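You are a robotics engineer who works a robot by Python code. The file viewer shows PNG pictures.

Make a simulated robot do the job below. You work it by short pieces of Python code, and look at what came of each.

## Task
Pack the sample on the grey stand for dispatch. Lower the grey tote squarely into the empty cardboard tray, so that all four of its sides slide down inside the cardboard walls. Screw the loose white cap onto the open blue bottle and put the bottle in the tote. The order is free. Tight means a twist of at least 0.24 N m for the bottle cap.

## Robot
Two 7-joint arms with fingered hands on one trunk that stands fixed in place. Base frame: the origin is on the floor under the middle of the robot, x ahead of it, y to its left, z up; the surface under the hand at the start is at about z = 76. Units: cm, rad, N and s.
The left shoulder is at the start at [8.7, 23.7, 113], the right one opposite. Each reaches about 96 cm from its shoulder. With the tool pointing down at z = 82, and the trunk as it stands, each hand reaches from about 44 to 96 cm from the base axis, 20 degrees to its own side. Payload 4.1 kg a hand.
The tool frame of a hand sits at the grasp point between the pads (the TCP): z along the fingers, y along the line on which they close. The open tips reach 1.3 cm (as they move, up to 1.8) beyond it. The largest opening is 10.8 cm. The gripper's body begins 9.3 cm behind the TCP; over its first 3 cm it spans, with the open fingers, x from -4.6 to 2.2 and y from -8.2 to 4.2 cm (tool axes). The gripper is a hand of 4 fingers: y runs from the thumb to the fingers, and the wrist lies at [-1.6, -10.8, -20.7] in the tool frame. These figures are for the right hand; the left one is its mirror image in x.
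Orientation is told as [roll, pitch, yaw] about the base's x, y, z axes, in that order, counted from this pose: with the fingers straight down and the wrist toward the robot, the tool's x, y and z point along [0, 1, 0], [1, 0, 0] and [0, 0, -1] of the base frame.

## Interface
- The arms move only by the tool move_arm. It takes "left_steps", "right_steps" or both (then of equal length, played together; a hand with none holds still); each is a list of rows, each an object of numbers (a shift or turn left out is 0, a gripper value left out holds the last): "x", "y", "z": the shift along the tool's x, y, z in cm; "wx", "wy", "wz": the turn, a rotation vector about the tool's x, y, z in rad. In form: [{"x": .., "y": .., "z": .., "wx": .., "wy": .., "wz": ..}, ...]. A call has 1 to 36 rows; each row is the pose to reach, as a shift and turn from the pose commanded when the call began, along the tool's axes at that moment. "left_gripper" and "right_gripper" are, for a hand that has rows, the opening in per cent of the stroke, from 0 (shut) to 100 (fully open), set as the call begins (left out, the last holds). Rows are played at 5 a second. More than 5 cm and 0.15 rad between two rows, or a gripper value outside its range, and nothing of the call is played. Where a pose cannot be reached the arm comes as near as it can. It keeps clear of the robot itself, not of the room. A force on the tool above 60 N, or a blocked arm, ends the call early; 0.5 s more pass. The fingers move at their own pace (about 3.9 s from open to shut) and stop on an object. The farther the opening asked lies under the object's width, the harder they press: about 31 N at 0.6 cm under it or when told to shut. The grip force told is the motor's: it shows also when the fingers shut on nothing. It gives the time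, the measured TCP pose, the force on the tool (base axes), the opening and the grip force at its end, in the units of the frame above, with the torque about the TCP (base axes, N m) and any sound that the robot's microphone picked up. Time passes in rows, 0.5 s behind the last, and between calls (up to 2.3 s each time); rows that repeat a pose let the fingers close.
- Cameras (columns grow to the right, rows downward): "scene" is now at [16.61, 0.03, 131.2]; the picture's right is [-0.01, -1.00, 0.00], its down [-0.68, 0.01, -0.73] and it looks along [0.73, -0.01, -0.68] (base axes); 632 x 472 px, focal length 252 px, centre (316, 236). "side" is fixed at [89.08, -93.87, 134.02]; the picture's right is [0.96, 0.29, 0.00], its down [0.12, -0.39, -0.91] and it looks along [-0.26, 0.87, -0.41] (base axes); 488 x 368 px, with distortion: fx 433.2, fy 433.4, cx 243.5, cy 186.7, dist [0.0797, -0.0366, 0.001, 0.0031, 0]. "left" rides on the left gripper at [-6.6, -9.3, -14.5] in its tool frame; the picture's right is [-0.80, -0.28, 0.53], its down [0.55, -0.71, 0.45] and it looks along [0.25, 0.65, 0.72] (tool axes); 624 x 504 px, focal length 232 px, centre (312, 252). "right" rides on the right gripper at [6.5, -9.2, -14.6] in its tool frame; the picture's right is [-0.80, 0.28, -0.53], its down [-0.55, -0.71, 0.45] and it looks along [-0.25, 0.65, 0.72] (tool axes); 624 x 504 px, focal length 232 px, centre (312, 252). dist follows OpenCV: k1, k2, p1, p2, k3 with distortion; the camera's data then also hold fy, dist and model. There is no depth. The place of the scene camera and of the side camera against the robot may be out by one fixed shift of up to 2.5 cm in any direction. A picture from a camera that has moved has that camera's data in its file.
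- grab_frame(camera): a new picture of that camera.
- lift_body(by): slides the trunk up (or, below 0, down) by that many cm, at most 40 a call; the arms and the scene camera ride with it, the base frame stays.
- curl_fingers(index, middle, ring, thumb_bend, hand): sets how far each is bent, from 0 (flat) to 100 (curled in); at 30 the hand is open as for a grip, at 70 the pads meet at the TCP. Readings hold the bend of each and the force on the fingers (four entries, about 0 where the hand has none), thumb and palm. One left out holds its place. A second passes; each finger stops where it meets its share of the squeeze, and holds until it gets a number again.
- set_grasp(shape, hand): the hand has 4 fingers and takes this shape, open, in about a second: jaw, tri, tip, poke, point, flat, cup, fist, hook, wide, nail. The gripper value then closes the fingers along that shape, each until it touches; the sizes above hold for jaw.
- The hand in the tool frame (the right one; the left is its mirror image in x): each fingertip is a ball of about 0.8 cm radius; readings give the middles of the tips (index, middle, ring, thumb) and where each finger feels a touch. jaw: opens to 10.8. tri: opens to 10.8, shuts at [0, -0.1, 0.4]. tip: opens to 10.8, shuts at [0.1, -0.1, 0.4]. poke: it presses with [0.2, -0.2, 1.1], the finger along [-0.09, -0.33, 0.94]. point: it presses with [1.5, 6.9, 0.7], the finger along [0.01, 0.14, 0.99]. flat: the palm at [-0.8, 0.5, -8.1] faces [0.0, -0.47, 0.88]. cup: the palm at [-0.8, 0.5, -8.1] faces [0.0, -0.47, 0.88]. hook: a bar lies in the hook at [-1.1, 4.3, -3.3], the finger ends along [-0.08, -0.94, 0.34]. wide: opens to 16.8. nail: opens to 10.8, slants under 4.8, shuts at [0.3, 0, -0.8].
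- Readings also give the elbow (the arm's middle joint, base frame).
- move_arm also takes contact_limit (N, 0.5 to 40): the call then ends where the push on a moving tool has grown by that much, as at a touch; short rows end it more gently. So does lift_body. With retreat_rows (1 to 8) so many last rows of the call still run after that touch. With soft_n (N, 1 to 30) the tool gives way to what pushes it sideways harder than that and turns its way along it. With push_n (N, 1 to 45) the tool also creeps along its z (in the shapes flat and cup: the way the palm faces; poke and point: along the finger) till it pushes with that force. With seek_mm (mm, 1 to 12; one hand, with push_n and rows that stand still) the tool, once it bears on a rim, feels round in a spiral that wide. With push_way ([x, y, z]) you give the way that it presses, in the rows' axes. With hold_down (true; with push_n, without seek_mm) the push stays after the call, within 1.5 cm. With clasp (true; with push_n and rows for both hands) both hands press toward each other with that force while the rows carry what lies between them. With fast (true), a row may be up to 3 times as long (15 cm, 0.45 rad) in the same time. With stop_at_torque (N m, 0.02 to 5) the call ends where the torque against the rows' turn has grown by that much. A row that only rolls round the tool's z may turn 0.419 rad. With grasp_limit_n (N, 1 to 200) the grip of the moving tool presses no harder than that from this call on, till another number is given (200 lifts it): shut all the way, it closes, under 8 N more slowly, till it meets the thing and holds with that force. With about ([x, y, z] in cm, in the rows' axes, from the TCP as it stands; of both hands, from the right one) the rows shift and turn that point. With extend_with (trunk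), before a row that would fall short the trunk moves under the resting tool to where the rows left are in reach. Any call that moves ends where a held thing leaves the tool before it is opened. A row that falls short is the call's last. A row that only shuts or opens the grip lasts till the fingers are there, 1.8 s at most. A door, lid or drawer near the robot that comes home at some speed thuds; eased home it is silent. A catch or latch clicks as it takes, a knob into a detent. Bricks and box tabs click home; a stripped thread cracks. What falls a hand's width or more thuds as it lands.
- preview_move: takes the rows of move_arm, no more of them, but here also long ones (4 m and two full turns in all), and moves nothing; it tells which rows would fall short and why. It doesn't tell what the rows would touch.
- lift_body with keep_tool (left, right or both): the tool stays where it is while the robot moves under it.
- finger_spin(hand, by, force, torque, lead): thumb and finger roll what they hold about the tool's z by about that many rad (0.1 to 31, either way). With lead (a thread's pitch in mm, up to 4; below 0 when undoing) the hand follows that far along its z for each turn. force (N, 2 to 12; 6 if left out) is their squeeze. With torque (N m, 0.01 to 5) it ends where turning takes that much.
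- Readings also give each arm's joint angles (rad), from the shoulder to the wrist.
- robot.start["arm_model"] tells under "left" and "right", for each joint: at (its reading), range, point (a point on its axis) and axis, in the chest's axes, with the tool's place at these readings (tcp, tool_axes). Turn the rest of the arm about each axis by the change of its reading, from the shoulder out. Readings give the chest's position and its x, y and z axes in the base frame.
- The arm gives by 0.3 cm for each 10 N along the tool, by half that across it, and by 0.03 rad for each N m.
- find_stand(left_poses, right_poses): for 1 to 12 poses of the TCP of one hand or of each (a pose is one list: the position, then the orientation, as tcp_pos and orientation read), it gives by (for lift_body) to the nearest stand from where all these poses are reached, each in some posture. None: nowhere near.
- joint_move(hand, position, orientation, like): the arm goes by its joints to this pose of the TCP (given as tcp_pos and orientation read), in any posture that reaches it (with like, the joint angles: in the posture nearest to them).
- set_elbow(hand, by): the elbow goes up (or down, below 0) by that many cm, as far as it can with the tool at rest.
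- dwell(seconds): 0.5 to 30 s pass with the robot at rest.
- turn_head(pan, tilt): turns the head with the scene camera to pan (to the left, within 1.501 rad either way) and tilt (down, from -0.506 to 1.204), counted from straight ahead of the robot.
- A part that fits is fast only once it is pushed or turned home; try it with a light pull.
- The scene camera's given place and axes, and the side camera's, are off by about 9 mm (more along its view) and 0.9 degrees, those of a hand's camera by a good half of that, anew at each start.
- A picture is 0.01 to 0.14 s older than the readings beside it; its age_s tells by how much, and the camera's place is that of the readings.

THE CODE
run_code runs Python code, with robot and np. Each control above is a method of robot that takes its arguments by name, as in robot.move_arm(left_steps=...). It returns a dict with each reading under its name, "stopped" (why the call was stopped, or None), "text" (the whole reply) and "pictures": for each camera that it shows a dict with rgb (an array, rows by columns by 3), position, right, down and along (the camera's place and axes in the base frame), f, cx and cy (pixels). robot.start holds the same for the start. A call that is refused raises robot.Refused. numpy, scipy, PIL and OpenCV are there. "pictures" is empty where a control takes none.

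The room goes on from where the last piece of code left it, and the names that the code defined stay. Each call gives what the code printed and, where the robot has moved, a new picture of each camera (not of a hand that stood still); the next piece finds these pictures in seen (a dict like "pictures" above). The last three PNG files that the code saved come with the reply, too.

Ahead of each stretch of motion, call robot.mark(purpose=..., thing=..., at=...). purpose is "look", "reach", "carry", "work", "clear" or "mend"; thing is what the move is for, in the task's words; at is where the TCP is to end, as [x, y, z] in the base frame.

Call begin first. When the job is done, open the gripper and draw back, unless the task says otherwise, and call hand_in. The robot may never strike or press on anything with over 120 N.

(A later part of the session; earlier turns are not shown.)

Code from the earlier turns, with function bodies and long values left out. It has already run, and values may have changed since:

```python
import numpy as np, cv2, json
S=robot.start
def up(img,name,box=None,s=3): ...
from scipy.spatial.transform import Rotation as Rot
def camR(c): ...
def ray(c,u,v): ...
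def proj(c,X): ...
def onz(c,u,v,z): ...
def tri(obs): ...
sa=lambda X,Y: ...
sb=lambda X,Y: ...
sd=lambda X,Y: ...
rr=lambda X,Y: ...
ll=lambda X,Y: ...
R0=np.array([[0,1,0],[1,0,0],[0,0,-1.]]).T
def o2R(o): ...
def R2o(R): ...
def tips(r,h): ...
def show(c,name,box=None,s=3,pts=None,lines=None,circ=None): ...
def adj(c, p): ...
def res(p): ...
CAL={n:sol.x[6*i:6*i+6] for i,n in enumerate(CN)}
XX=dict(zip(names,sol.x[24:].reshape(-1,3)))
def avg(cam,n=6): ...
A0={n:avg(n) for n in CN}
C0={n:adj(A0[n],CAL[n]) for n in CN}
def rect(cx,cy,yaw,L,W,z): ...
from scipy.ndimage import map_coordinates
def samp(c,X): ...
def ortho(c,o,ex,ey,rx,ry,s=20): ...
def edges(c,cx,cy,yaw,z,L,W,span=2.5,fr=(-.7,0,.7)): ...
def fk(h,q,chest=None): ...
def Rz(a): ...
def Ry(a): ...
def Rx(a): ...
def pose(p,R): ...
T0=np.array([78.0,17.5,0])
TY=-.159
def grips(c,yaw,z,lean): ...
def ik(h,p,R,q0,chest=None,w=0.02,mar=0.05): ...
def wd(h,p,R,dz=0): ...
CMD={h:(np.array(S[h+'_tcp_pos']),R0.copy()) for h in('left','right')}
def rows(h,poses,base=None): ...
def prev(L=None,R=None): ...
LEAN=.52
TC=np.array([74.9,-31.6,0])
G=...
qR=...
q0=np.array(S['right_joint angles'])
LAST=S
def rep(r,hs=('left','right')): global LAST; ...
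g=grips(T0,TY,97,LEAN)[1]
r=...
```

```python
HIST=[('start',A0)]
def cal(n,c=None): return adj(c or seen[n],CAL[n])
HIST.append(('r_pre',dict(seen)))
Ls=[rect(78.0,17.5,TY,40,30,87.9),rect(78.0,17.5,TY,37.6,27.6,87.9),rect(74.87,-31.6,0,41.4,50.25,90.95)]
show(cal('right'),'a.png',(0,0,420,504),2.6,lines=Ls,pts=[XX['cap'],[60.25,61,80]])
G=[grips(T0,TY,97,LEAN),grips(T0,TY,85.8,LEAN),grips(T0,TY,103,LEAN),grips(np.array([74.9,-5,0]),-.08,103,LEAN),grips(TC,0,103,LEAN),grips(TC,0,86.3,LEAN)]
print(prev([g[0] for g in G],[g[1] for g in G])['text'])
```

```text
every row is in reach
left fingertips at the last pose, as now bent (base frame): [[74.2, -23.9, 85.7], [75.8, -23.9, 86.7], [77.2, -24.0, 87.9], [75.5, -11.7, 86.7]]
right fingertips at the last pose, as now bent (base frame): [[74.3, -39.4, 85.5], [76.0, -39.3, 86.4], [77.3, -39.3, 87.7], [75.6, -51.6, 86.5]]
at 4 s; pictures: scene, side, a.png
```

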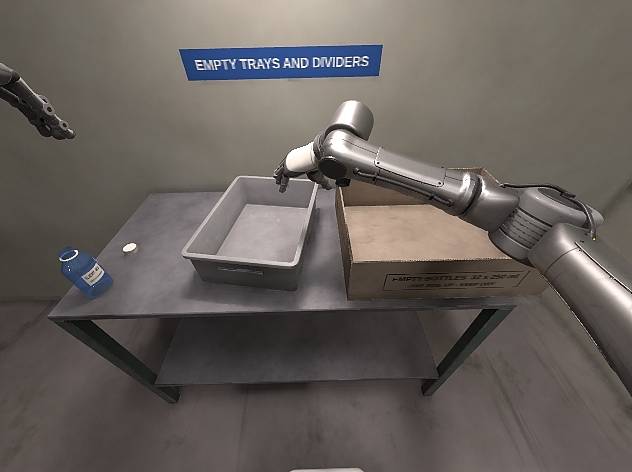

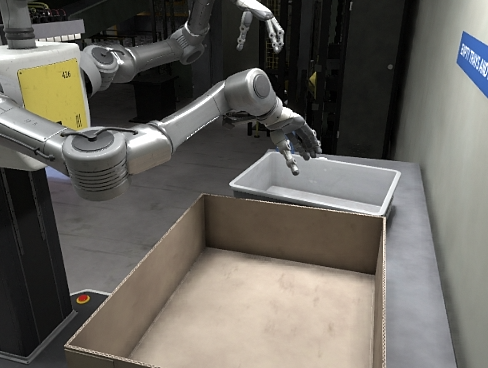

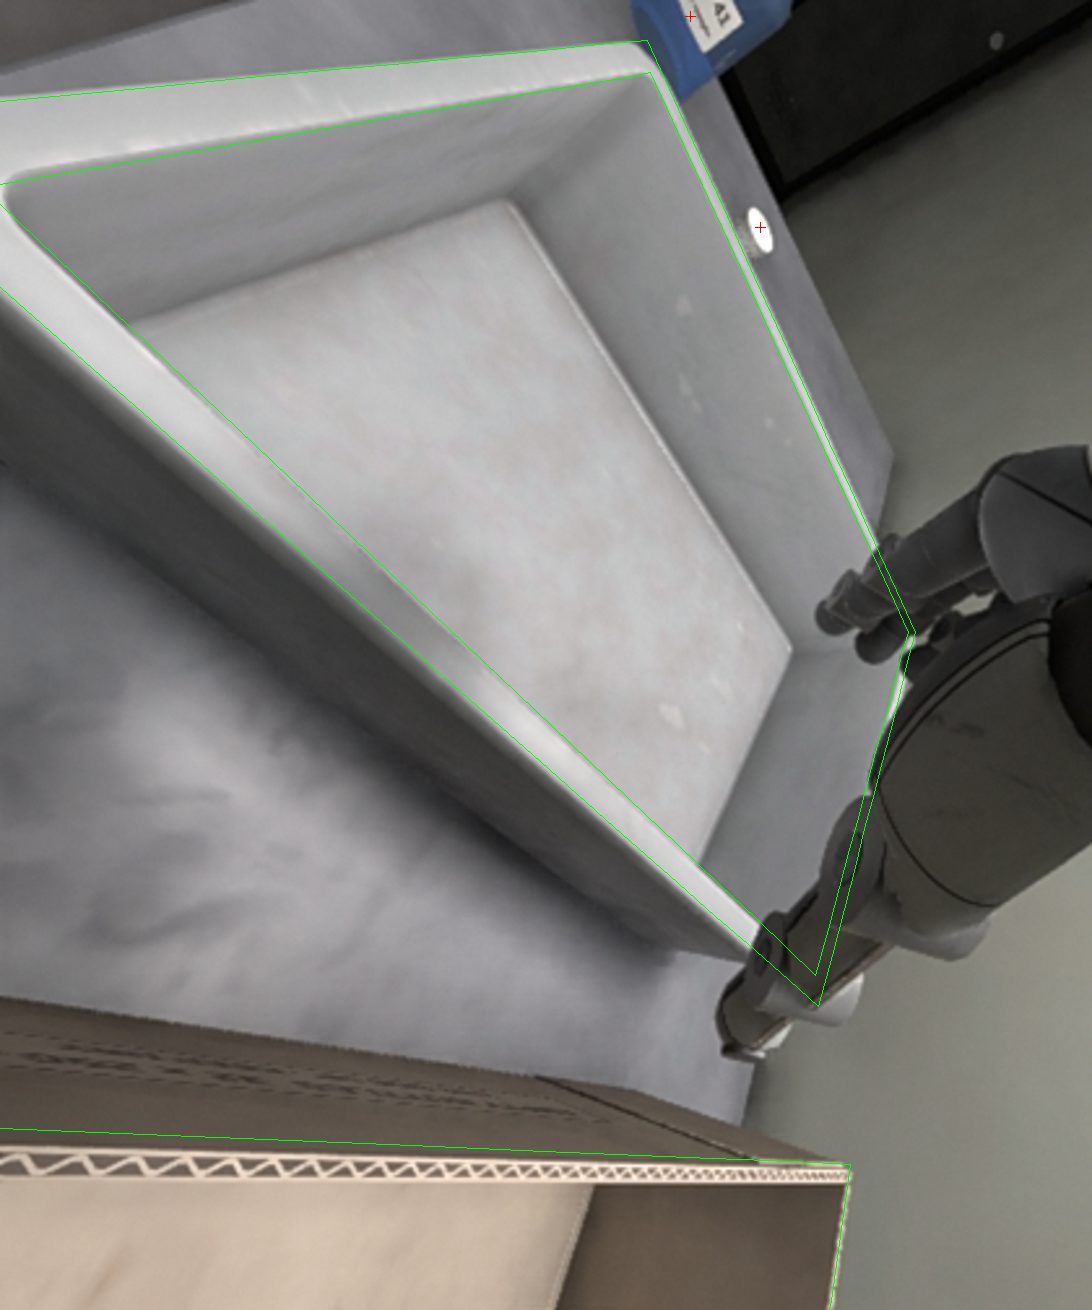

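```python
from scipy.spatial.transform import Slerp
from scipy.ndimage import gaussian_filter1d
def dense(wps,blend=2.0):
    P=[];Q=[]
    for (p0,Ra),(p1,Rb) in zip(wps[:-1],wps[1:]):
        p0=np.array(p0,float);p1=np.array(p1,float)
        w=Rot.from_matrix(Ra.T@Rb).as_rotvec()
        n=max(2,int(max(np.linalg.norm(p1-p0),30*np.linalg.norm(w))/.1))
        s=np.arange(n)/n
        P.append(p0+np.outer(s,p1-p0));Q.append((Rot.from_matrix(Ra)*Rot.from_rotvec(np.outer(s,w))).as_quat())
    P=np.vstack(P+[wps[-1][0]]);Q=np.vstack(Q+[Rot.from_matrix(wps[-1][1]).as_quat()])
    for i in range(1,len(Q)):
        if Q[i]@Q[i-1]<0:Q[i]*=-1
    A=np.c_[P,Q]
    if blend>0 and len(wps)>2:
        k=min(int(4*blend/.1),len(A)-1)
        B=np.vstack([2*A[0]-A[k:0:-1],A,2*A[-1]-A[-2:-k-2:-1]])
        A=gaussian_filter1d(B,blend/.1,axis=0,radius=k)[k:-k]
    return A
def prof(n,ra=.2,rb=.25):
    t=(np.arange(n*20)+.5)/(n*20); v=np.minimum(1,np.minimum(t/ra+.15,(1-t)/rb+.1)); s=np.cumsum(v)/v.sum(); return s[19::20]
def path(h,wps,v=4.0,n=None,blend=2.0,start=None):
    A=dense([start or CMD[h]]+list(wps),blend); Ltot=(len(A)-1)*.1
    if n is None:
        n=1
        while np.diff(np.r_[0,prof(n)]).max()*Ltot>v: n+=1
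    idx=prof(n)*(len(A)-1)
    B=np.stack([np.interp(idx,np.arange(len(A)),A[:,k]) for k in range(7)],1)
    return [(b[:3],Rot.from_quat(b[3:]).as_matrix()) for b in B]
def meas(r,h): return np.array(r[h+'_tcp_pos']),o2R(r[h+'_orientation'])
def go(L=None,R=None,lg=None,rg=None,quiet=False,**kw):
    if L: kw['left_steps']=rows('left',L)
    if R: kw['right_steps']=rows('right',R)
    if lg is not None: kw['left_gripper']=lg
    if rg is not None: kw['right_gripper']=rg
    r=robot.move_arm(**kw)
    hs=[]
    for h,Pp in(('left',L),('right',R)):
        if Pp:
            hs.append(h); CMD[h]=(np.array(Pp[-1][0],float),Pp[-1][1])
    rep(r,() if quiet else hs)
    if r['stopped']: print(r['text'][:600])
    return r
def grips(c,yaw,z,lean=LEAN,hw=14.2):
    Rr=Rz(yaw)
    return (c+Rr@[0,hw,z],Rr@Ry(-lean)@Rz(-np.pi/2)@R0),(c+Rr@[0,-hw,z],Rr@Ry(-lean)@Rz(np.pi/2)@R0)
ZG=85.6
a,b=grips(T0,TY,96),grips(T0,TY,ZG)
L=path('left',[a[0],b[0]],v=4.2); Rr_=path('right',[b[1]],n=9); Rr_=[CMD['right']]*(len(L)-9)+Rr_
print(len(L)); pv=prev(L,Rr_); print(pv['text'])
if 'every row' in pv['text']:
    robot.mark(purpose='reach',thing='grey tote',at=[float(v) for v in b[0][0]])
    r=go(L,Rr_,lg=50,rg=50)
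```

```text
19
every row is in reach
left fingertips at the last pose, as now bent (base frame): [[78.6, 25.5, 85.0], [80.2, 25.2, 86.0], [81.6, 24.9, 87.2], [81.8, 37.3, 86.0]]
right fingertips at the last pose, as now bent (base frame): [[76.1, 9.6, 84.8], [77.8, 9.4, 85.8], [79.1, 9.2, 87.0], [75.5, -2.7, 85.8]]
t 9.2 stopped: None
  * left joints allow a turn about the tool's z of [1.92, -4.887]
  * right joints allow a turn about the tool's z of [2.269, -1.745]
left [80.08 31.42 85.87] dp [-0.17 -0.1   0.27] dR [ 0.002  0.002 -0.001] F [-0.5, 0.4, 0.2] T [-0.01, -0.04, 0.02] w 5.39 gf 0.1
   ff [0.0, 0.0, 0.0, 0.0, 0.0, 0.0] tips [[-0.82, 3.56, 0.43], [0.98, 3.49, 0.37], [2.66, 3.48, -0.01], [0.34, -3.45, 0.33]] q [0.937, 0.764, -0.412, 1.159, 1.571, -1.342, -1.616] elb [38.42, 44.01, 100.38]
right [75.62  3.47 85.74] dp [-0.13 -0.01  0.14] dR [-0.001  0.     0.006] F [-0.2, 0.3, -0.5] T [-0.01, -0.04, -0.03] w 5.34 gf 0.0
   ff [0.0, 0.0, 0.0, 0.1, 0.0, 0.0] tips [[0.77, 3.35, 0.36], [-1.06, 3.5, 0.4], [-2.66, 3.47, 0.05], [-0.28, -3.52, 0.3]] q [1.131, 0.51, -1.065, 1.571, 0.902, -0.915, -0.311] elb [43.97, -32.83, 100.67]
chest [0.6, 0.07, 112.14]
at 9 s; pictures: scene, right, left, side
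```

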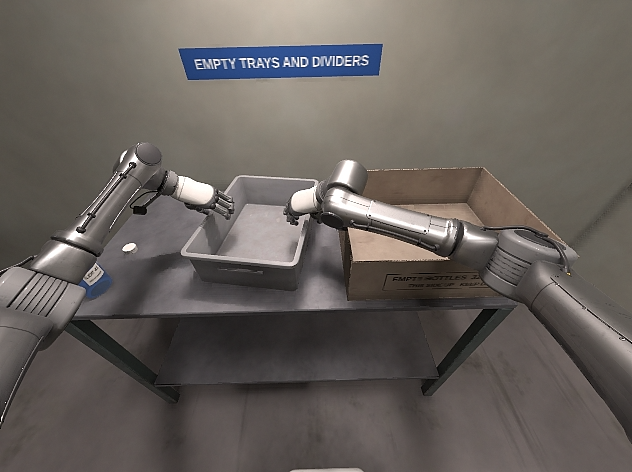

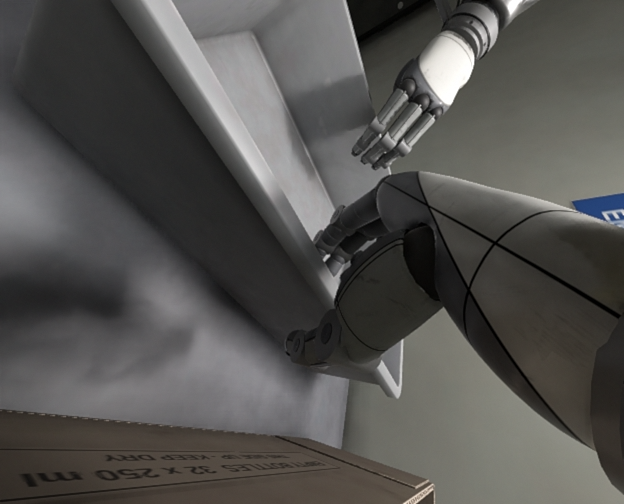

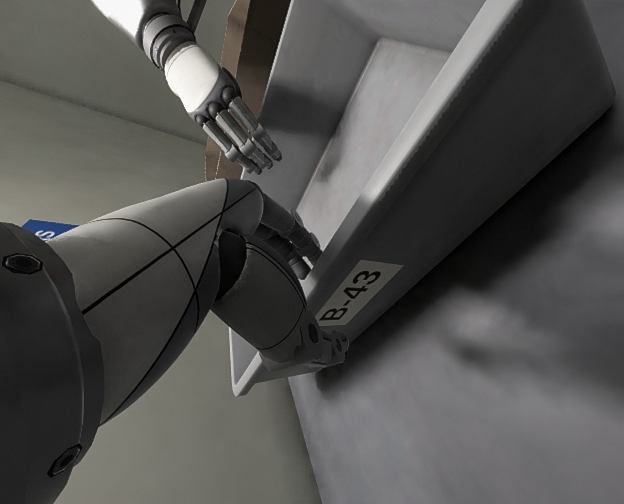

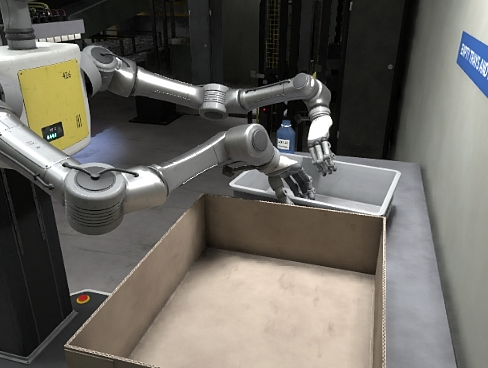

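```python
HIST.append(('astride',dict(seen)))
r=go([CMD['left']]*2,[CMD['right']]*2,lg=0,rg=0)
print(r['text'])
```

```text
t 13.5 stopped: None
  * left_mean force [0.03, -0.04, 0.04]
  * left_touch [[-0.7, 0.51, 0.42], [1.02, 0.52, 0.3], [2.78, 0.45, -0.15], [0.02, -0.83, -1.31]]
  * right_mean force [0.05, -0.04, -0.07]
  * right_touch [[0.42, 0.43, 0.32], [-1.08, 0.52, 0.3], [-2.82, 0.44, -0.02], [0.13, -0.67, -1.34]]
  * left joints allow a turn about the tool's z of [1.92, -4.887]
  * right joints allow a turn about the tool's z of [2.269, -1.745]
left [80.18 31.38 85.92] dp [-0.07 -0.14  0.32] dR [-0.012  0.005 -0.012] F [0.1, -0.8, -0.9] T [-0.43, 0.11, -0.43] w 0.56 gf 31.3
   ff [15.7, 10.9, 4.0, 0.1, 29.4, 0.0] tips [[-0.76, 1.01, 0.44], [0.97, 1.05, 0.28], [2.75, 1.08, -0.09], [-0.24, -0.63, 0.17]] q [0.942, 0.763, -0.405, 1.138, 1.587, -1.354, -1.637] elb [38.9, 44.15, 100.42]
right [75.7   3.48 85.58] dp [-0.05  0.   -0.02] dR [ 0.01  -0.003  0.007] F [0.3, -0.9, 0.6] T [0.4, -0.14, 0.39] w 0.71 gf 30.9
   ff [15.4, 8.6, 4.7, 0.0, 28.6, 0.0] tips [[0.39, 0.95, 0.3], [-1.01, 0.91, 0.3], [-2.81, 0.93, -0.04], [0.19, -0.45, 0.11]] q [1.124, 0.515, -1.059, 1.58, 0.901, -0.904, -0.311] elb [44.27, -33.26, 100.49]
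chest [0.73, 0.21, 112.08]
time_s: 13.5
left_tcp_pos: [80.18, 31.38, 85.92]
left_orientation: [0.517, -0.013, -1.742]
left_wrist_force: [0.1, -0.8, -0.9]
left_mean force: [0.03, -0.04, 0.04]
left_ft_torque: [-0.43, 0.11, -0.43]
left_gripper_width: 0.56
left_gripper_force: 31.3
left_shape: jaw
left_bend: [69.0, 69.0, 69.0, 69.0]
left_finger forces: [15.7, 10.9, 4.0, 0.1, 29.4, 0.0]
left_fingertips: [[-0.76, 1.01, 0.44], [0.97, 1.05, 0.28], [2.75, 1.08, -0.09], [-0.24, -0.63, 0.17]]
left_touch: [[-0.7, 0.51, 0.42], [1.02, 0.52, 0.3], [2.78, 0.45, -0.15], [0.02, -0.83, -1.31]]
left_joint angles: [0.942, 0.763, -0.405, 1.138, 1.587, -1.354, -1.637]
left_elbow: [38.9, 44.15, 100.42]
right_tcp_pos: [75.7, 3.48, 85.58]
right_orientation: [-0.521, -0.01, 1.419]
right_wrist_force: [0.3, -0.9, 0.6]
right_mean force: [0.05, -0.04, -0.07]
right_ft_torque: [0.4, -0.14, 0.39]
right_gripper_width: 0.71
right_gripper_force: 30.9
right_shape: jaw
right_bend: [70.0, 70.0, 70.0, 69.0]
right_finger forces: [15.4, 8.6, 4.7, 0.0, 28.6, 0.0]
right_fingertips: [[0.39, 0.95, 0.3], [-1.01, 0.91, 0.3], [-2.81, 0.93, -0.04], [0.19, -0.45, 0.11]]
right_touch: [[0.42, 0.43, 0.32], [-1.08, 0.52, 0.3], [-2.82, 0.44, -0.02], [0.13, -0.67, -1.34]]
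right_joint angles: [1.124, 0.515, -1.059, 1.58, 0.901, -0.904, -0.311]
right_elbow: [44.27, -33.26, 100.49]
left joints allow a turn about the tool's z of: [1.92, -4.887]
right joints allow a turn about the tool's z of: [2.269, -1.745]
trunk travel left (down, up): [-62.9, 31.1]
chest position: [0.73, 0.21, 112.08]
chest axes: [[1.0, 0.0, -0.0062], [0.0, 1.0, -0.0013], [0.0062, 0.0013, 1.0]]
head pan, tilt: [-0.014, 0.745]
at 13 s; pictures: scene, right, left, side
```

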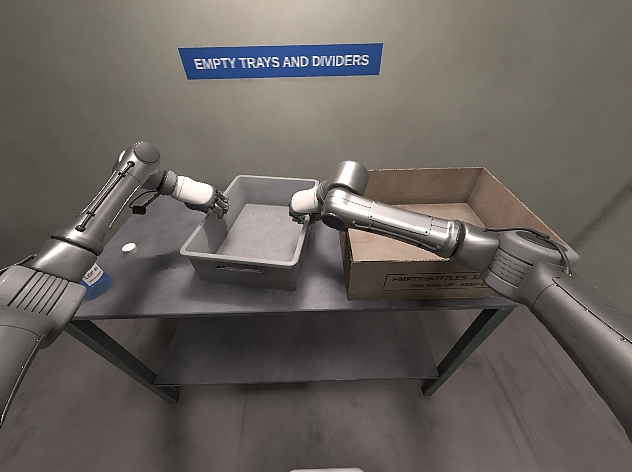

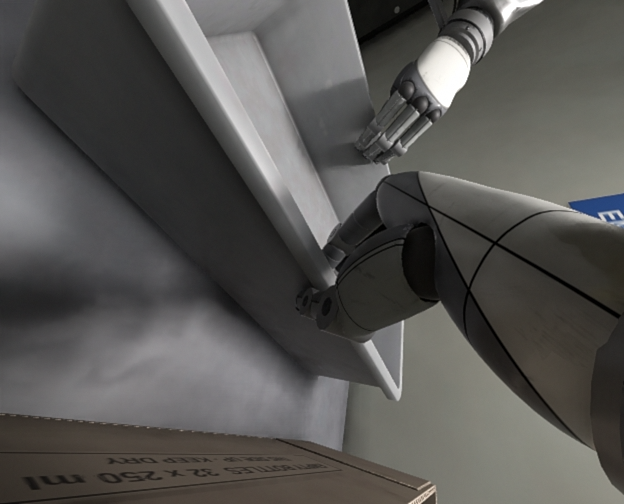

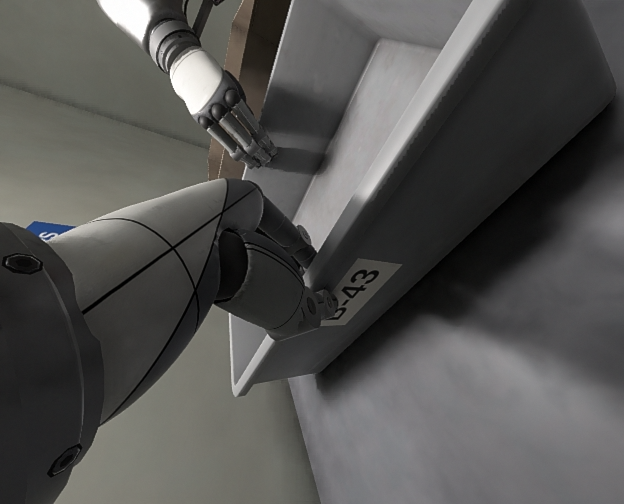

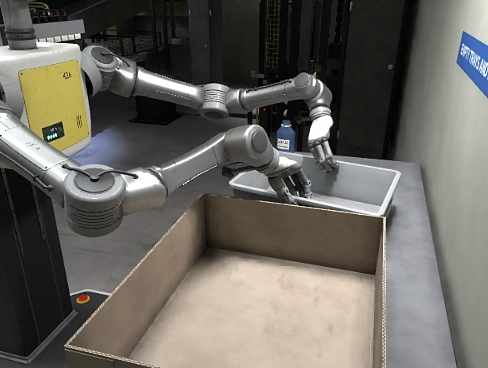

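```python
HIST.append(('gripped',dict(seen)))
TP=(np.array([T0[0],T0[1],ZG]),Rz(TY))   # commanded frame between the hands
REL={h:(TP[1].T@(CMD[h][0]-TP[0]),TP[1].T@CMD[h][1]) for h in CMD}
def both(ps): return [[(p+R@REL[h][0],R@REL[h][1]) for p,R in ps] for h in('left','right')]
def carry(wps,v=2.5,n=None,blend=2.0,**kw):
    global TP
    ps=path(None,wps,v=v,n=n,blend=blend,start=TP); L,R=both(ps)
    pv=prev(L,R)
    if 'every row' not in pv['text']: print(pv['text']); return None
    r=go(L,R,**kw); TP=ps[-1]; return r
robot.mark(purpose='carry',thing='grey tote',at=[74.9,-45.8,86.1])
r=carry([(TP[0]+[0,0,4],Rz(TY)),(np.array([75.2,15.5,ZG+18.5]),Rz(-.03))],v=2.2)
```

```text
t 16.4 stopped: None
  * left_touch [[-0.62, 0.54, 0.33], [0.84, 0.48, 0.25], [2.78, 0.51, -0.08], [0.05, -0.78, -1.41]]
  * right_touch [[0.51, 0.37, 0.2], [-0.91, 0.4, 0.34], [-2.75, 0.46, -0.15], [0.18, -0.63, -1.39]]
  * left joints allow a turn about the tool's z of [2.269, -4.887]
  * right joints allow a turn about the tool's z of [2.793, -2.618]
left [ 75.57  29.52 104.44] dp [-0.06 -0.17  0.34] dR [-0.003 -0.002 -0.006] F [-0.5, -2.7, -4.1] T [-0.46, 0.05, -0.4] w 0.55 gf 31.4
   ff [16.3, 11.4, 3.8, 0.1, 29.0, 0.0] tips [[-0.76, 1.01, 0.44], [0.93, 1.01, 0.34], [2.84, 1.03, -0.11], [-0.24, -0.63, 0.17]] q [1.035, 0.937, -0.351, 1.536, 1.59, -1.436, -1.121] elb [37.37, 48.64, 106.89]
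right [ 74.75   1.25 104.2 ] dp [-0.02 -0.06  0.1 ] dR [0.004 0.001 0.008] F [0.1, 1.7, -5.8] T [0.42, -0.01, 0.37] w 0.79 gf 31.4
   ff [15.8, 9.2, 5.4, 0.0, 28.1, 0.1] tips [[0.52, 0.87, 0.3], [-1.01, 0.91, 0.3], [-2.7, 0.89, -0.11], [0.19, -0.45, 0.11]] q [1.372, 0.66, -0.913, 1.653, 1.302, -1.098, -0.475] elb [45.51, -35.68, 112.2]
chest [0.79, 0.14, 112.19]
at 16 s; pictures: scene, right, left, side
```

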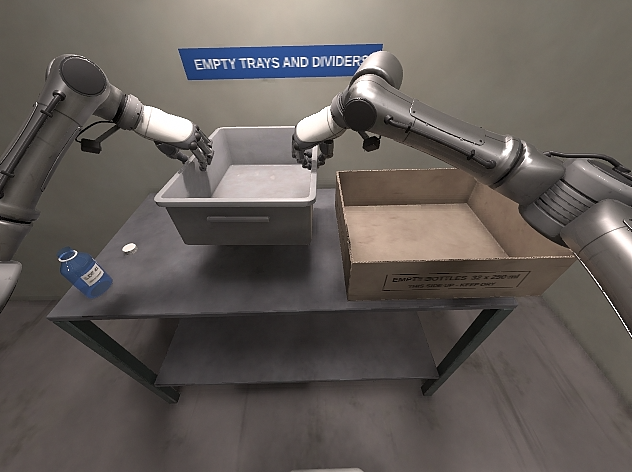

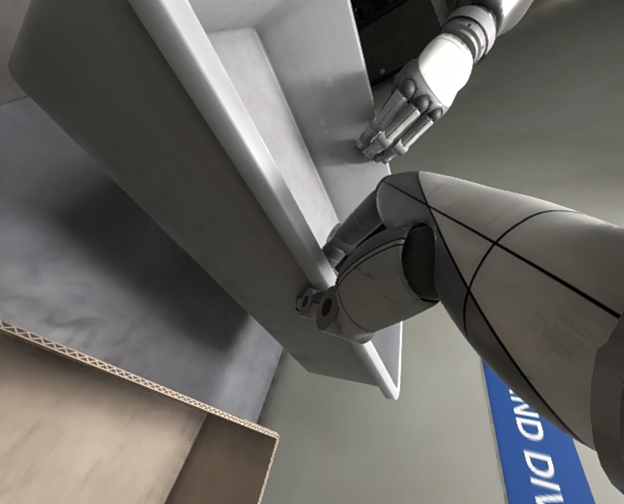

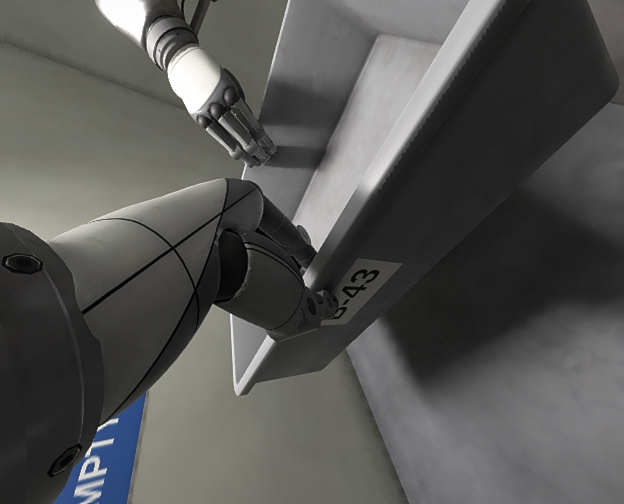

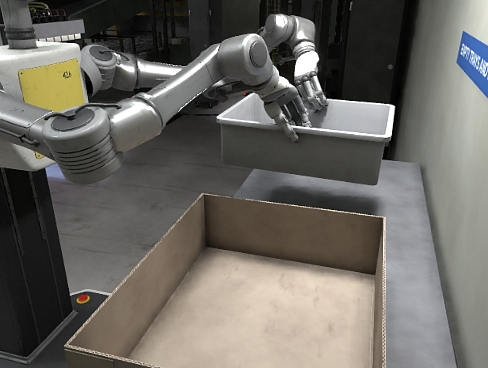

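```python
HIST.append(('lifted',dict(seen)))
def tote_lines(p,R):
    return [rect(0,0,0,L,W,z)@R.T+p for L,W,z in[(40,30,0),(37.6,27.6,0),(40,30,-1.2),(38,28,-11.9)]]
p=TP[0]+[0,0,87.9-ZG+.05]
Ls=tote_lines(p,TP[1])+[rect(74.87,-31.6,0,41.4,50.25,90.95)]
show(cal('side'),'a.png',(190,70,420,240),6,lines=Ls)
show(cal('scene'),'b.png',(140,110,360,260),6,lines=Ls);
```

```text
at 16 s; pictures: a.png, b.png
```

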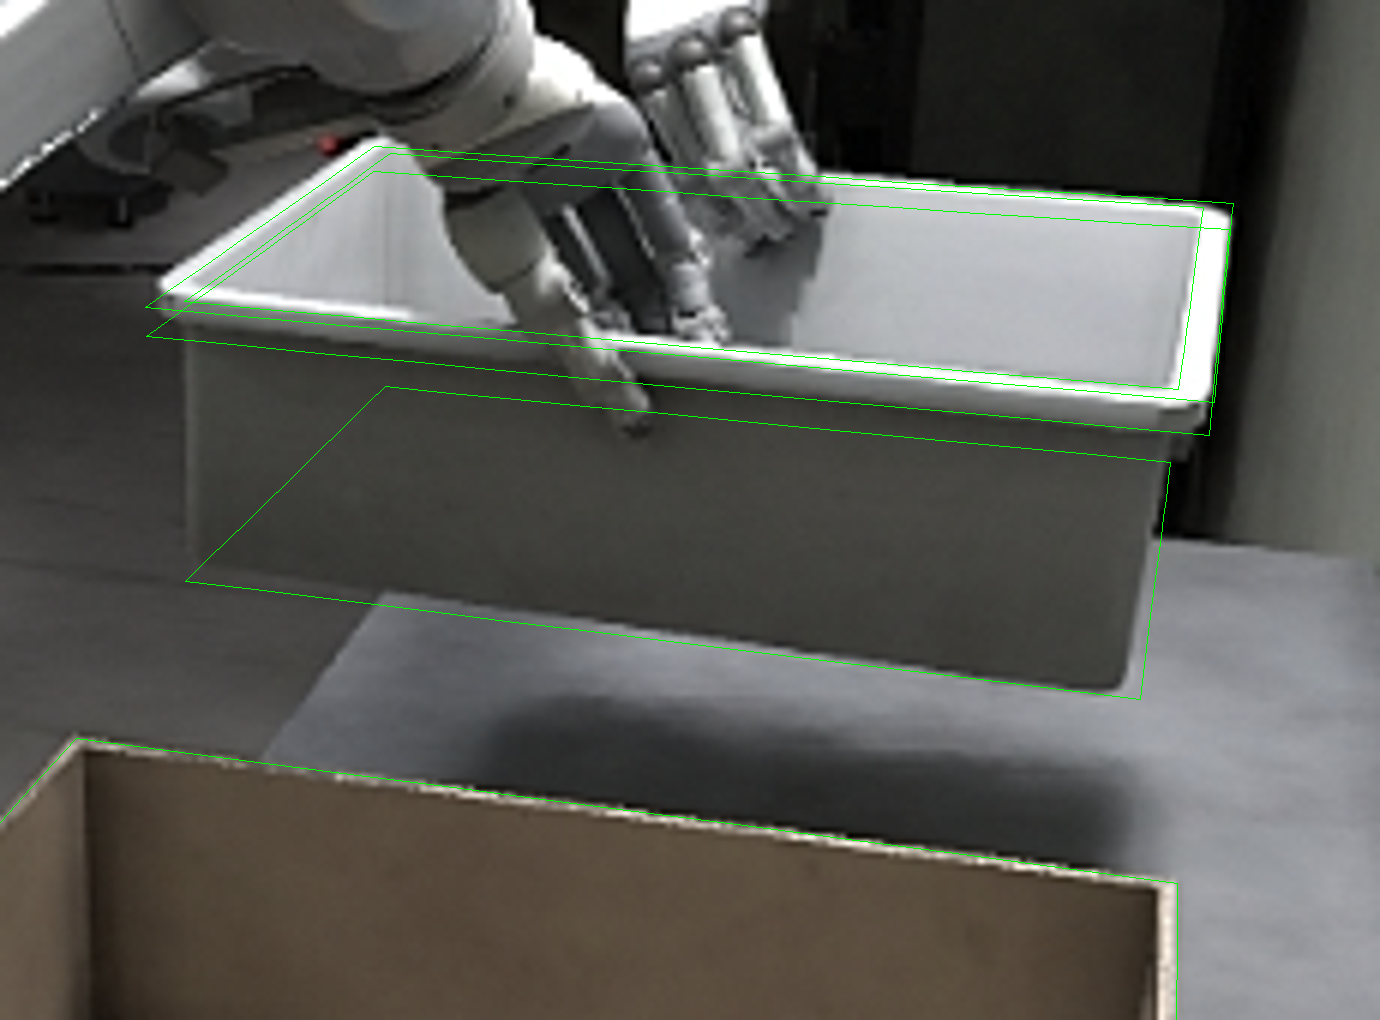

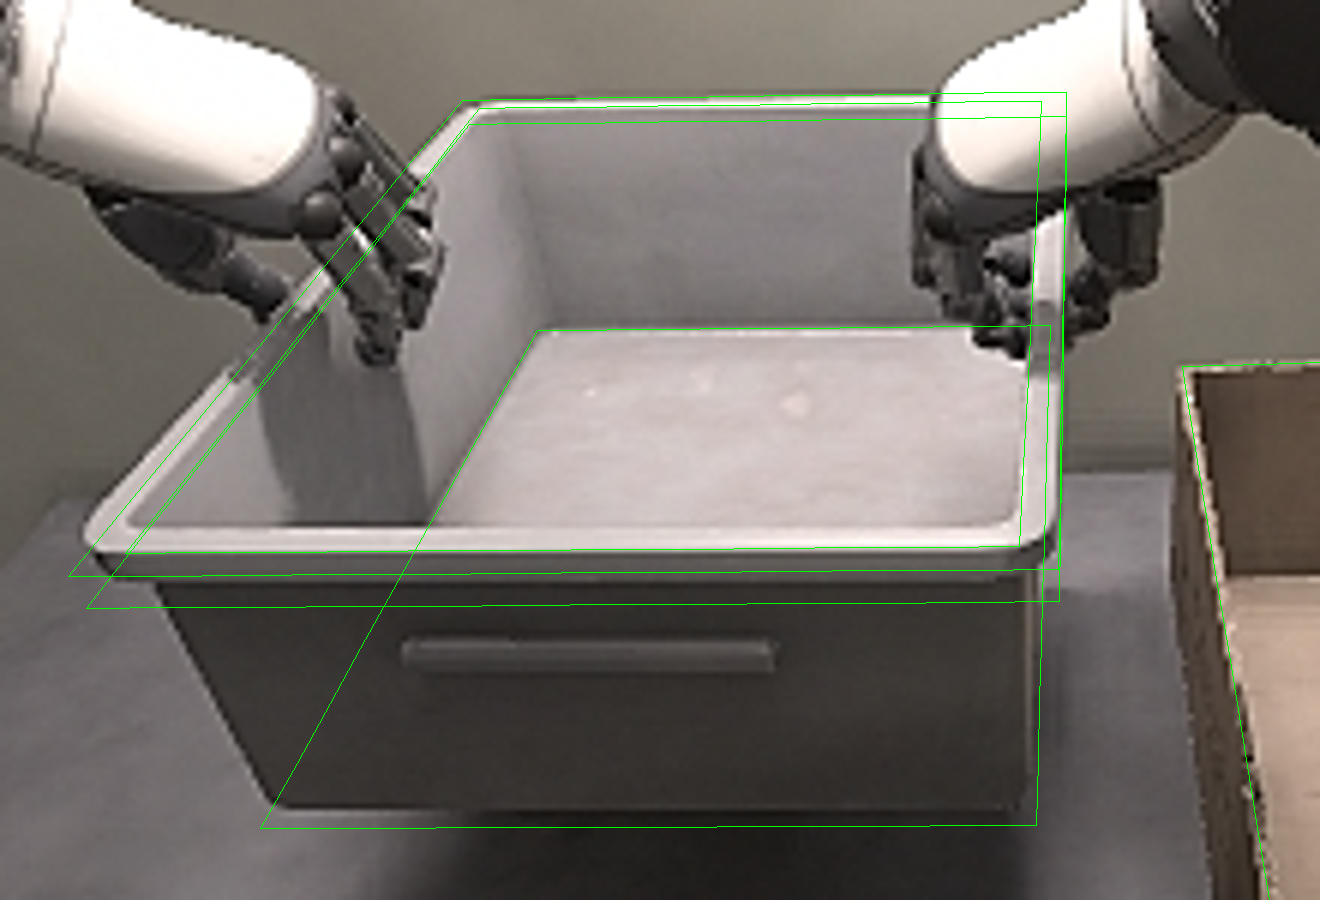

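```python
Rt=Ry(-.02)
r=carry([(np.array([74.8,-31.7,ZG+18.5]),Rt),(np.array([74.8,-31.7,96.0]),Rt)],v=3.0,blend=1.5)
```

```text
t 21.5 stopped: None
  * left_touch [[-1.03, 0.47, 0.25], [1.11, 0.51, 0.32], [2.84, 0.36, -0.12], [-0.04, -0.88, -1.41]]
  * right_touch [[0.49, 0.45, 0.29], [-0.88, 0.46, 0.29], [-2.76, 0.39, -0.05], [0.03, -0.76, -1.45]]
  * left joints allow a turn about the tool's z of [0.873, -1.745]
  * right joints allow a turn about the tool's z of [0.873, -1.92]
left [ 74.64 -17.93  96.29] dp [-0.16 -0.43  0.29] dR [ 0.     0.003 -0.003] F [0.7, -2.8, -5.9] T [-0.44, -0.05, -0.26] w 0.67 gf 30.9
   ff [18.1, 9.5, 3.4, 0.0, 27.7, 0.0] tips [[-0.89, 0.91, 0.26], [1.13, 0.98, 0.28], [2.84, 1.03, -0.11], [-0.08, -0.61, 0.31]] q [1.297, 0.188, -0.843, 1.354, 0.948, -1.126, -0.506] elb [45.77, 19.72, 104.1]
right [ 74.82 -46.19  96.03] dp [ 0.02 -0.29  0.03] dR [ 0.     0.005 -0.002] F [-1.3, 3.4, -4.8] T [0.37, 0.0, 0.43] w 0.8 gf 31.2
   ff [17.3, 9.8, 4.5, 0.1, 28.3, 0.0] tips [[0.52, 0.87, 0.3], [-1.01, 0.91, 0.3], [-2.82, 0.89, -0.12], [0.19, -0.45, 0.11]] q [0.956, 1.192, -0.565, 1.281, 1.915, -1.258, -1.56] elb [31.0, -54.87, 109.7]
chest [0.55, -0.36, 112.03]
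at 21 s; pictures: scene, right, left, side
```

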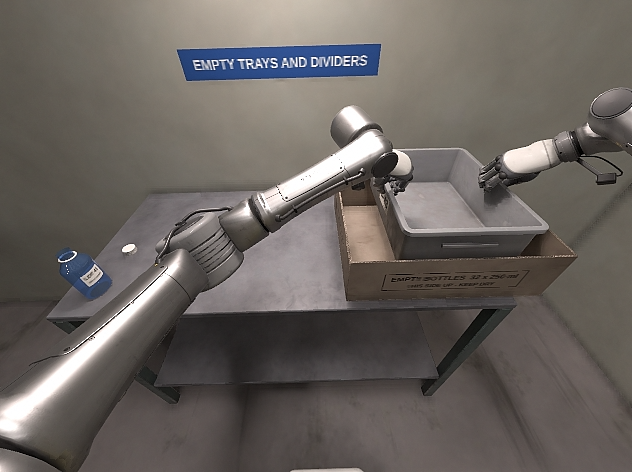

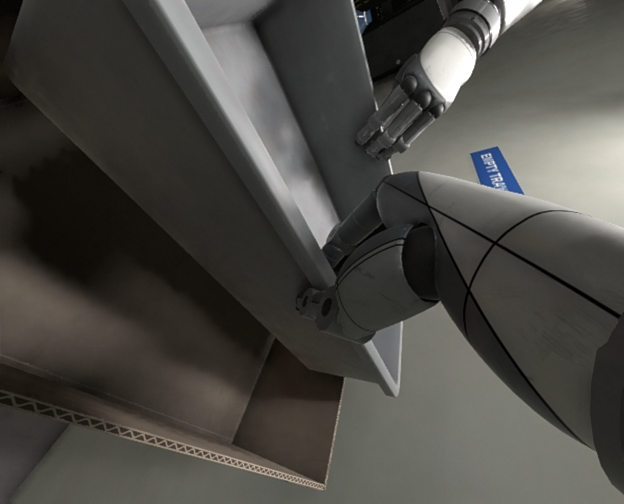

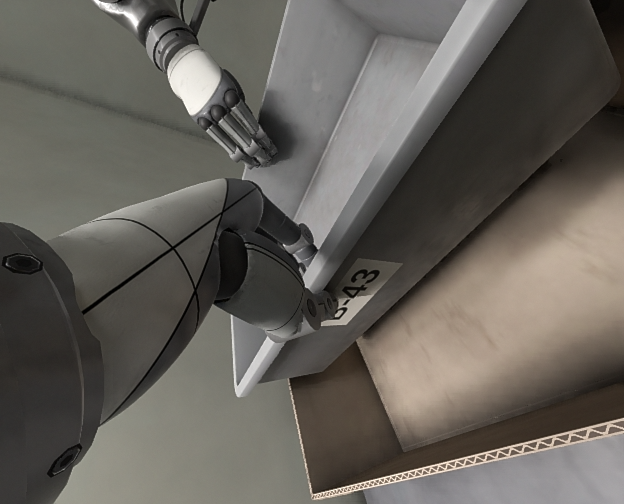

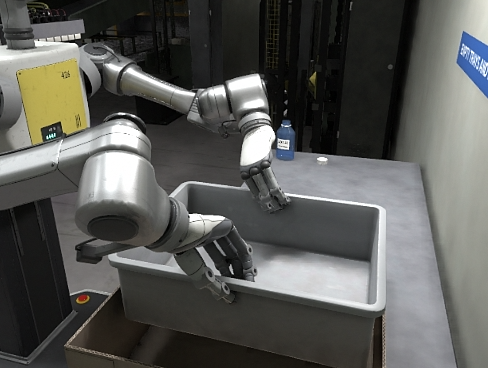

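```python
HIST.append(('overtray',dict(seen)))
A1={n:avg(n,4) for n in ('scene','side')}
C1={n:adj(A1[n],CAL[n]) for n in A1}
def edge_pts(c,a,b,n=14,w=3.0,sign=0):
    # subpixel edge near the projected 3D segment a-b ; sign: +1 brighter toward +normal
    g=c['rgb'].astype(float).mean(2); out=[]
    for s in np.linspace(0,1,n):
        X=np.array(a)+(np.array(b)-a)*s; p=proj(c,X)[0]; t=proj(c,X+(np.array(b)-a)*.01)[0]-p; t/=np.linalg.norm(t); nn=np.array([-t[1],t[0]])
        ds=np.arange(-w,w,.1); pr=0
        for e in np.linspace(-2,2,5):
            q=p+t*e+np.outer(ds,nn)-.5; pr=pr+map_coordinates(g,[q[:,1],q[:,0]],order=3)/5
        gr=gaussian_filter1d(pr,4,order=1)*10
        out.append((p,nn,ds,gr))
    return out
def band(c,a,b,n=12,w=5):
    o=[]
    for p,nn,ds,gr in edge_pts(c,a,b,n,w):
        i,j=gr.argmax(),gr.argmin(); o.append((p+nn*ds[i],p+nn*ds[j],gr[i],gr[j]))
    return o
Ls=tote_lines(np.array([74.8,-32,98.4]),np.eye(3))+[rect(74.87,-31.6,0,41.4,50.25,90.95)]
show(C1['side'],'a.png',(50,160,410,368),4.2,lines=Ls[:2]+Ls[-1:])
show(C1['scene'],'b.png',(320,130,590,310),5.5,lines=Ls[:2]+Ls[-1:]);
for n in C1:
    print(n)
    for k,v in edges(C1[n],74.8,-32,0,98.4,40,30,fr=(-.75,-.4,0,.4,.75)).items(): print('  tote',k,[None if a is None else tuple(map(float,a)) for a in v])
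    for k,v in edges(C0[n],74.8,-32,0,90.95,41.4,50.25,1.2,fr=(-.75,-.4,0,.4,.75)).items(): print('  tray0',k,[None if a is None else tuple(map(float,a)) for a in v])
```

```text
scene
  tote far [(18.88, 19.58), (18.58, 19.96), (18.8, 19.66), (18.22, 19.94), (18.76, 17.68)]
  tote near [(18.46, 19.72), (18.48, 19.74), (18.48, 19.74), (18.32, 19.6), (18.36, 19.62)]
  tote left [(13.58, 14.8), (15.46, 13.66), (13.64, 14.9), (15.98, 15.64), (16.0, 12.5)]
  tote right [(14.0, 15.2), (13.88, 15.12), (15.0, 15.52), (13.62, 14.86), (13.54, 14.76)]
  tray0 far [(20.2, 20.84), (20.14, 20.94), (20.24, 21.04), (20.14, 20.82), (20.72, 21.36)]
  tray0 near [(20.06, 20.58), (20.1, 20.62), (20.98, 20.6), (20.94, 20.58), (20.98, 20.56)]
  tray0 left [(25.44, 25.78), (25.98, 25.62), (25.12, 25.6), (25.14, 25.62), (25.12, 25.84)]
  tray0 right [(24.2, 24.76), (24.16, 24.74), (24.1, 24.68), (24.08, 24.62), (24.06, 24.64)]
side
  tote far [(18.76, 19.88), (18.74, 19.86), (18.74, 19.84), (18.78, 19.88), (18.72, 19.86)]
  tote near [(21.02, 19.34), (20.98, 18.8), (17.64, 18.9), (19.08, 20.22), (19.16, 20.32)]
  tote left [(14.5, 15.66), (14.46, 15.62), (13.44, 15.5), (14.28, 15.44), (14.2, 15.36)]
  tote right [(13.56, 14.8), (13.62, 14.84), (13.64, 14.84), (14.14, 14.9), (13.78, 14.94)]
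  tray0 far [None, (20.24, 20.78), (20.26, 20.8), (20.26, 20.76), (20.2, 20.72)]
  tray0 near [(20.14, 20.64), (20.14, 20.7), (20.16, 20.7), (20.2, 20.7), (20.2, 20.72)]
  tray0 left [(24.84, 25.52), (24.86, 25.56), (24.9, 25.58), (24.94, 25.6), (24.96, 25.54)]
  tray0 right [(24.16, 24.64), None, None, None, None]
at 21 s; pictures: a.png, b.png
```

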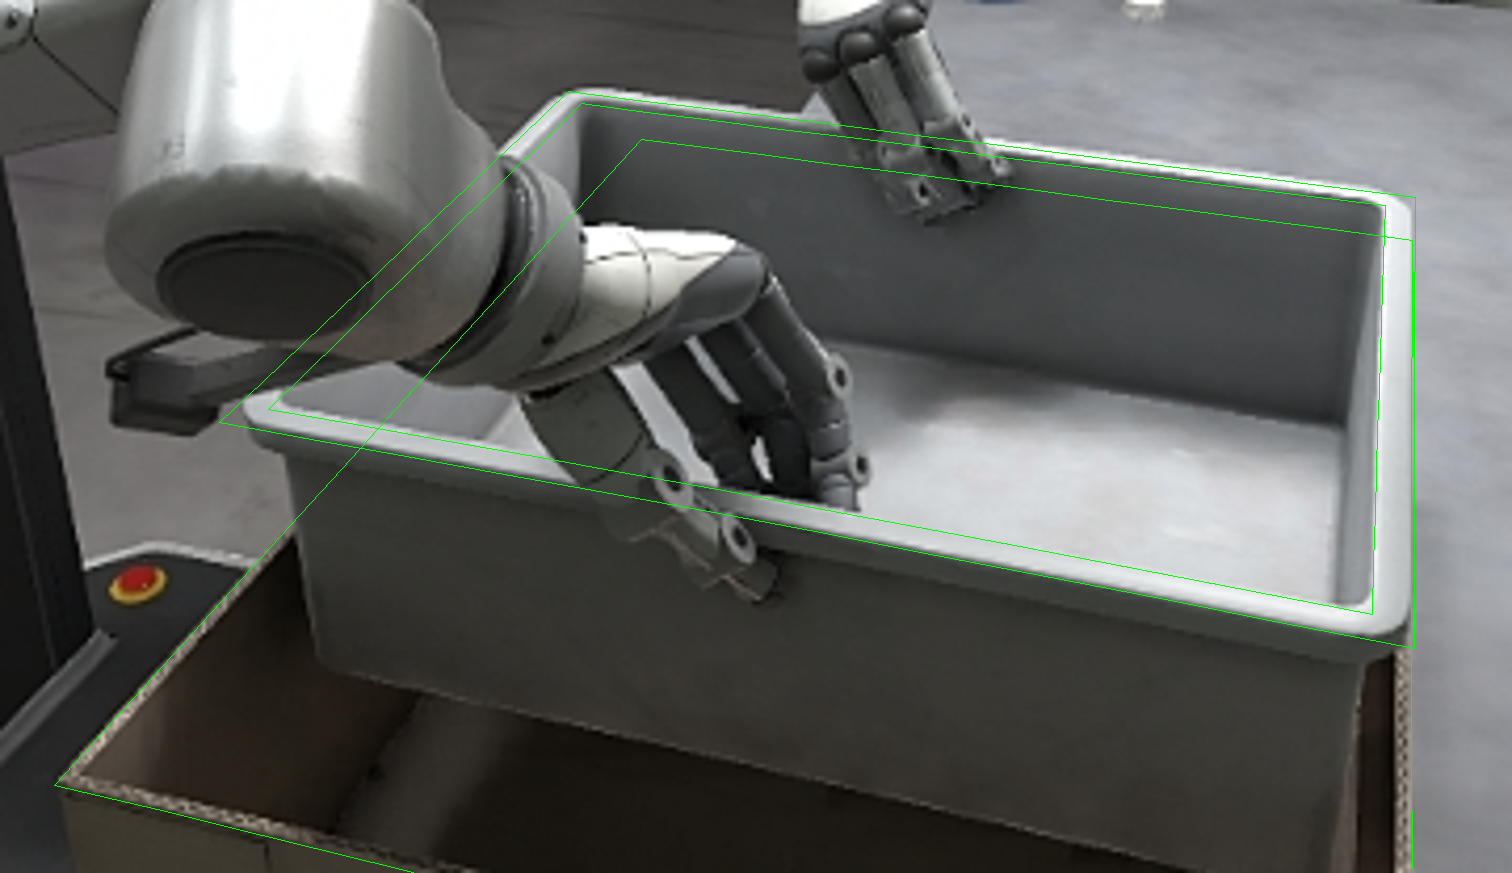

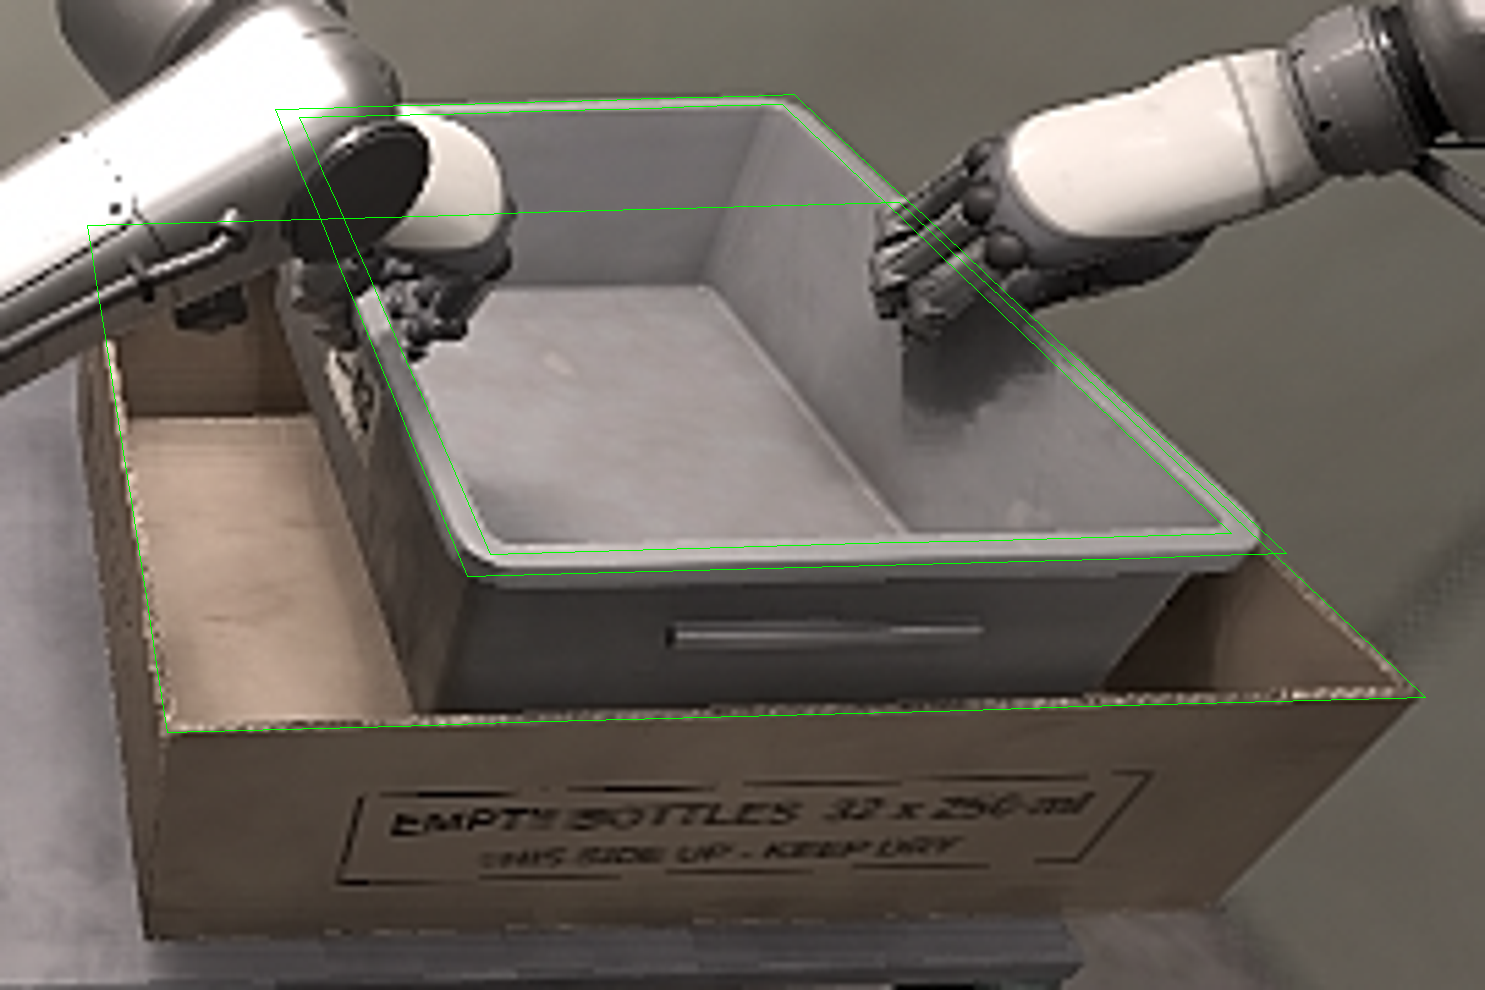

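```python
Rt=Rz(.002)@Ry(-.025)
r=carry([(np.array([74.93,-31.6,90.6]),Rt)],v=1.2,contact_limit=5)
C1={'side':adj(avg('side',4),CAL['side'])}
for k,v in edges(C1['side'],74.8,-32,0,93.05,40,30,fr=(-.75,-.4,0,.4,.75)).items(): print('  tote',k,[None if a is None else tuple(map(float,a)) for a in v])
show(C1['side'],'a.png',(50,160,410,368),4.2);
```

```text
t 24.2 stopped: None
  * left_touch [[-1.06, 0.47, 0.27], [1.06, 0.38, 0.23], [2.58, 0.4, -0.07], [0.0, -0.9, -1.36]]
  * right_touch [[0.48, 0.5, 0.39], [-1.06, 0.44, 0.35], [-2.78, 0.32, -0.19], [0.05, -0.7, -1.37]]
  * left joints allow a turn about the tool's z of [0.873, -1.571]
  * right joints allow a turn about the tool's z of [0.873, -1.92]
left [ 74.86 -17.72  91.08] dp [-0.04 -0.32  0.48] dR [ 0.    -0.004 -0.001] F [0.5, -1.3, -4.8] T [-0.46, -0.1, -0.24] w 0.67 gf 31.0
   ff [18.8, 8.8, 3.4, 0.1, 28.5, 0.0] tips [[-0.89, 0.91, 0.26], [1.13, 0.85, 0.33], [2.65, 0.97, -0.13], [-0.07, -0.65, 0.24]] q [1.22, 0.173, -0.885, 1.339, 0.885, -1.054, -0.518] elb [45.12, 19.76, 100.79]
right [ 74.87 -45.98  90.48] dp [-0.09 -0.18 -0.12] dR [0.004 0.006 0.   ] F [-0.4, 1.5, -5.5] T [0.43, 0.05, 0.4] w 0.81 gf 31.0
   ff [16.5, 8.9, 4.1, 0.0, 27.5, 0.0] tips [[0.52, 0.87, 0.3], [-1.01, 0.91, 0.3], [-2.77, 0.92, -0.22], [0.19, -0.45, 0.11]] q [0.88, 1.15, -0.559, 1.272, 1.894, -1.201, -1.62] elb [30.67, -54.58, 106.74]
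chest [0.57, -0.37, 112.03]
  tote far [(18.84, 19.94), (18.86, 19.96), (18.84, 19.96), (18.86, 19.9), (18.8, 19.82)]
  tote near [(20.64, 17.9), (20.44, 18.82), (21.0, 17.9), (19.18, 20.36), (19.22, 20.4)]
  tote left [(15.02, 16.04), (14.72, 15.9), (14.56, 15.6), (14.06, 15.24), (13.76, 14.94)]
  tote right [(13.16, 14.4), (13.32, 14.56), (13.56, 14.76), (13.76, 14.96), (13.98, 15.14)]
at 24 s; pictures: scene, right, left, side, a.png
```

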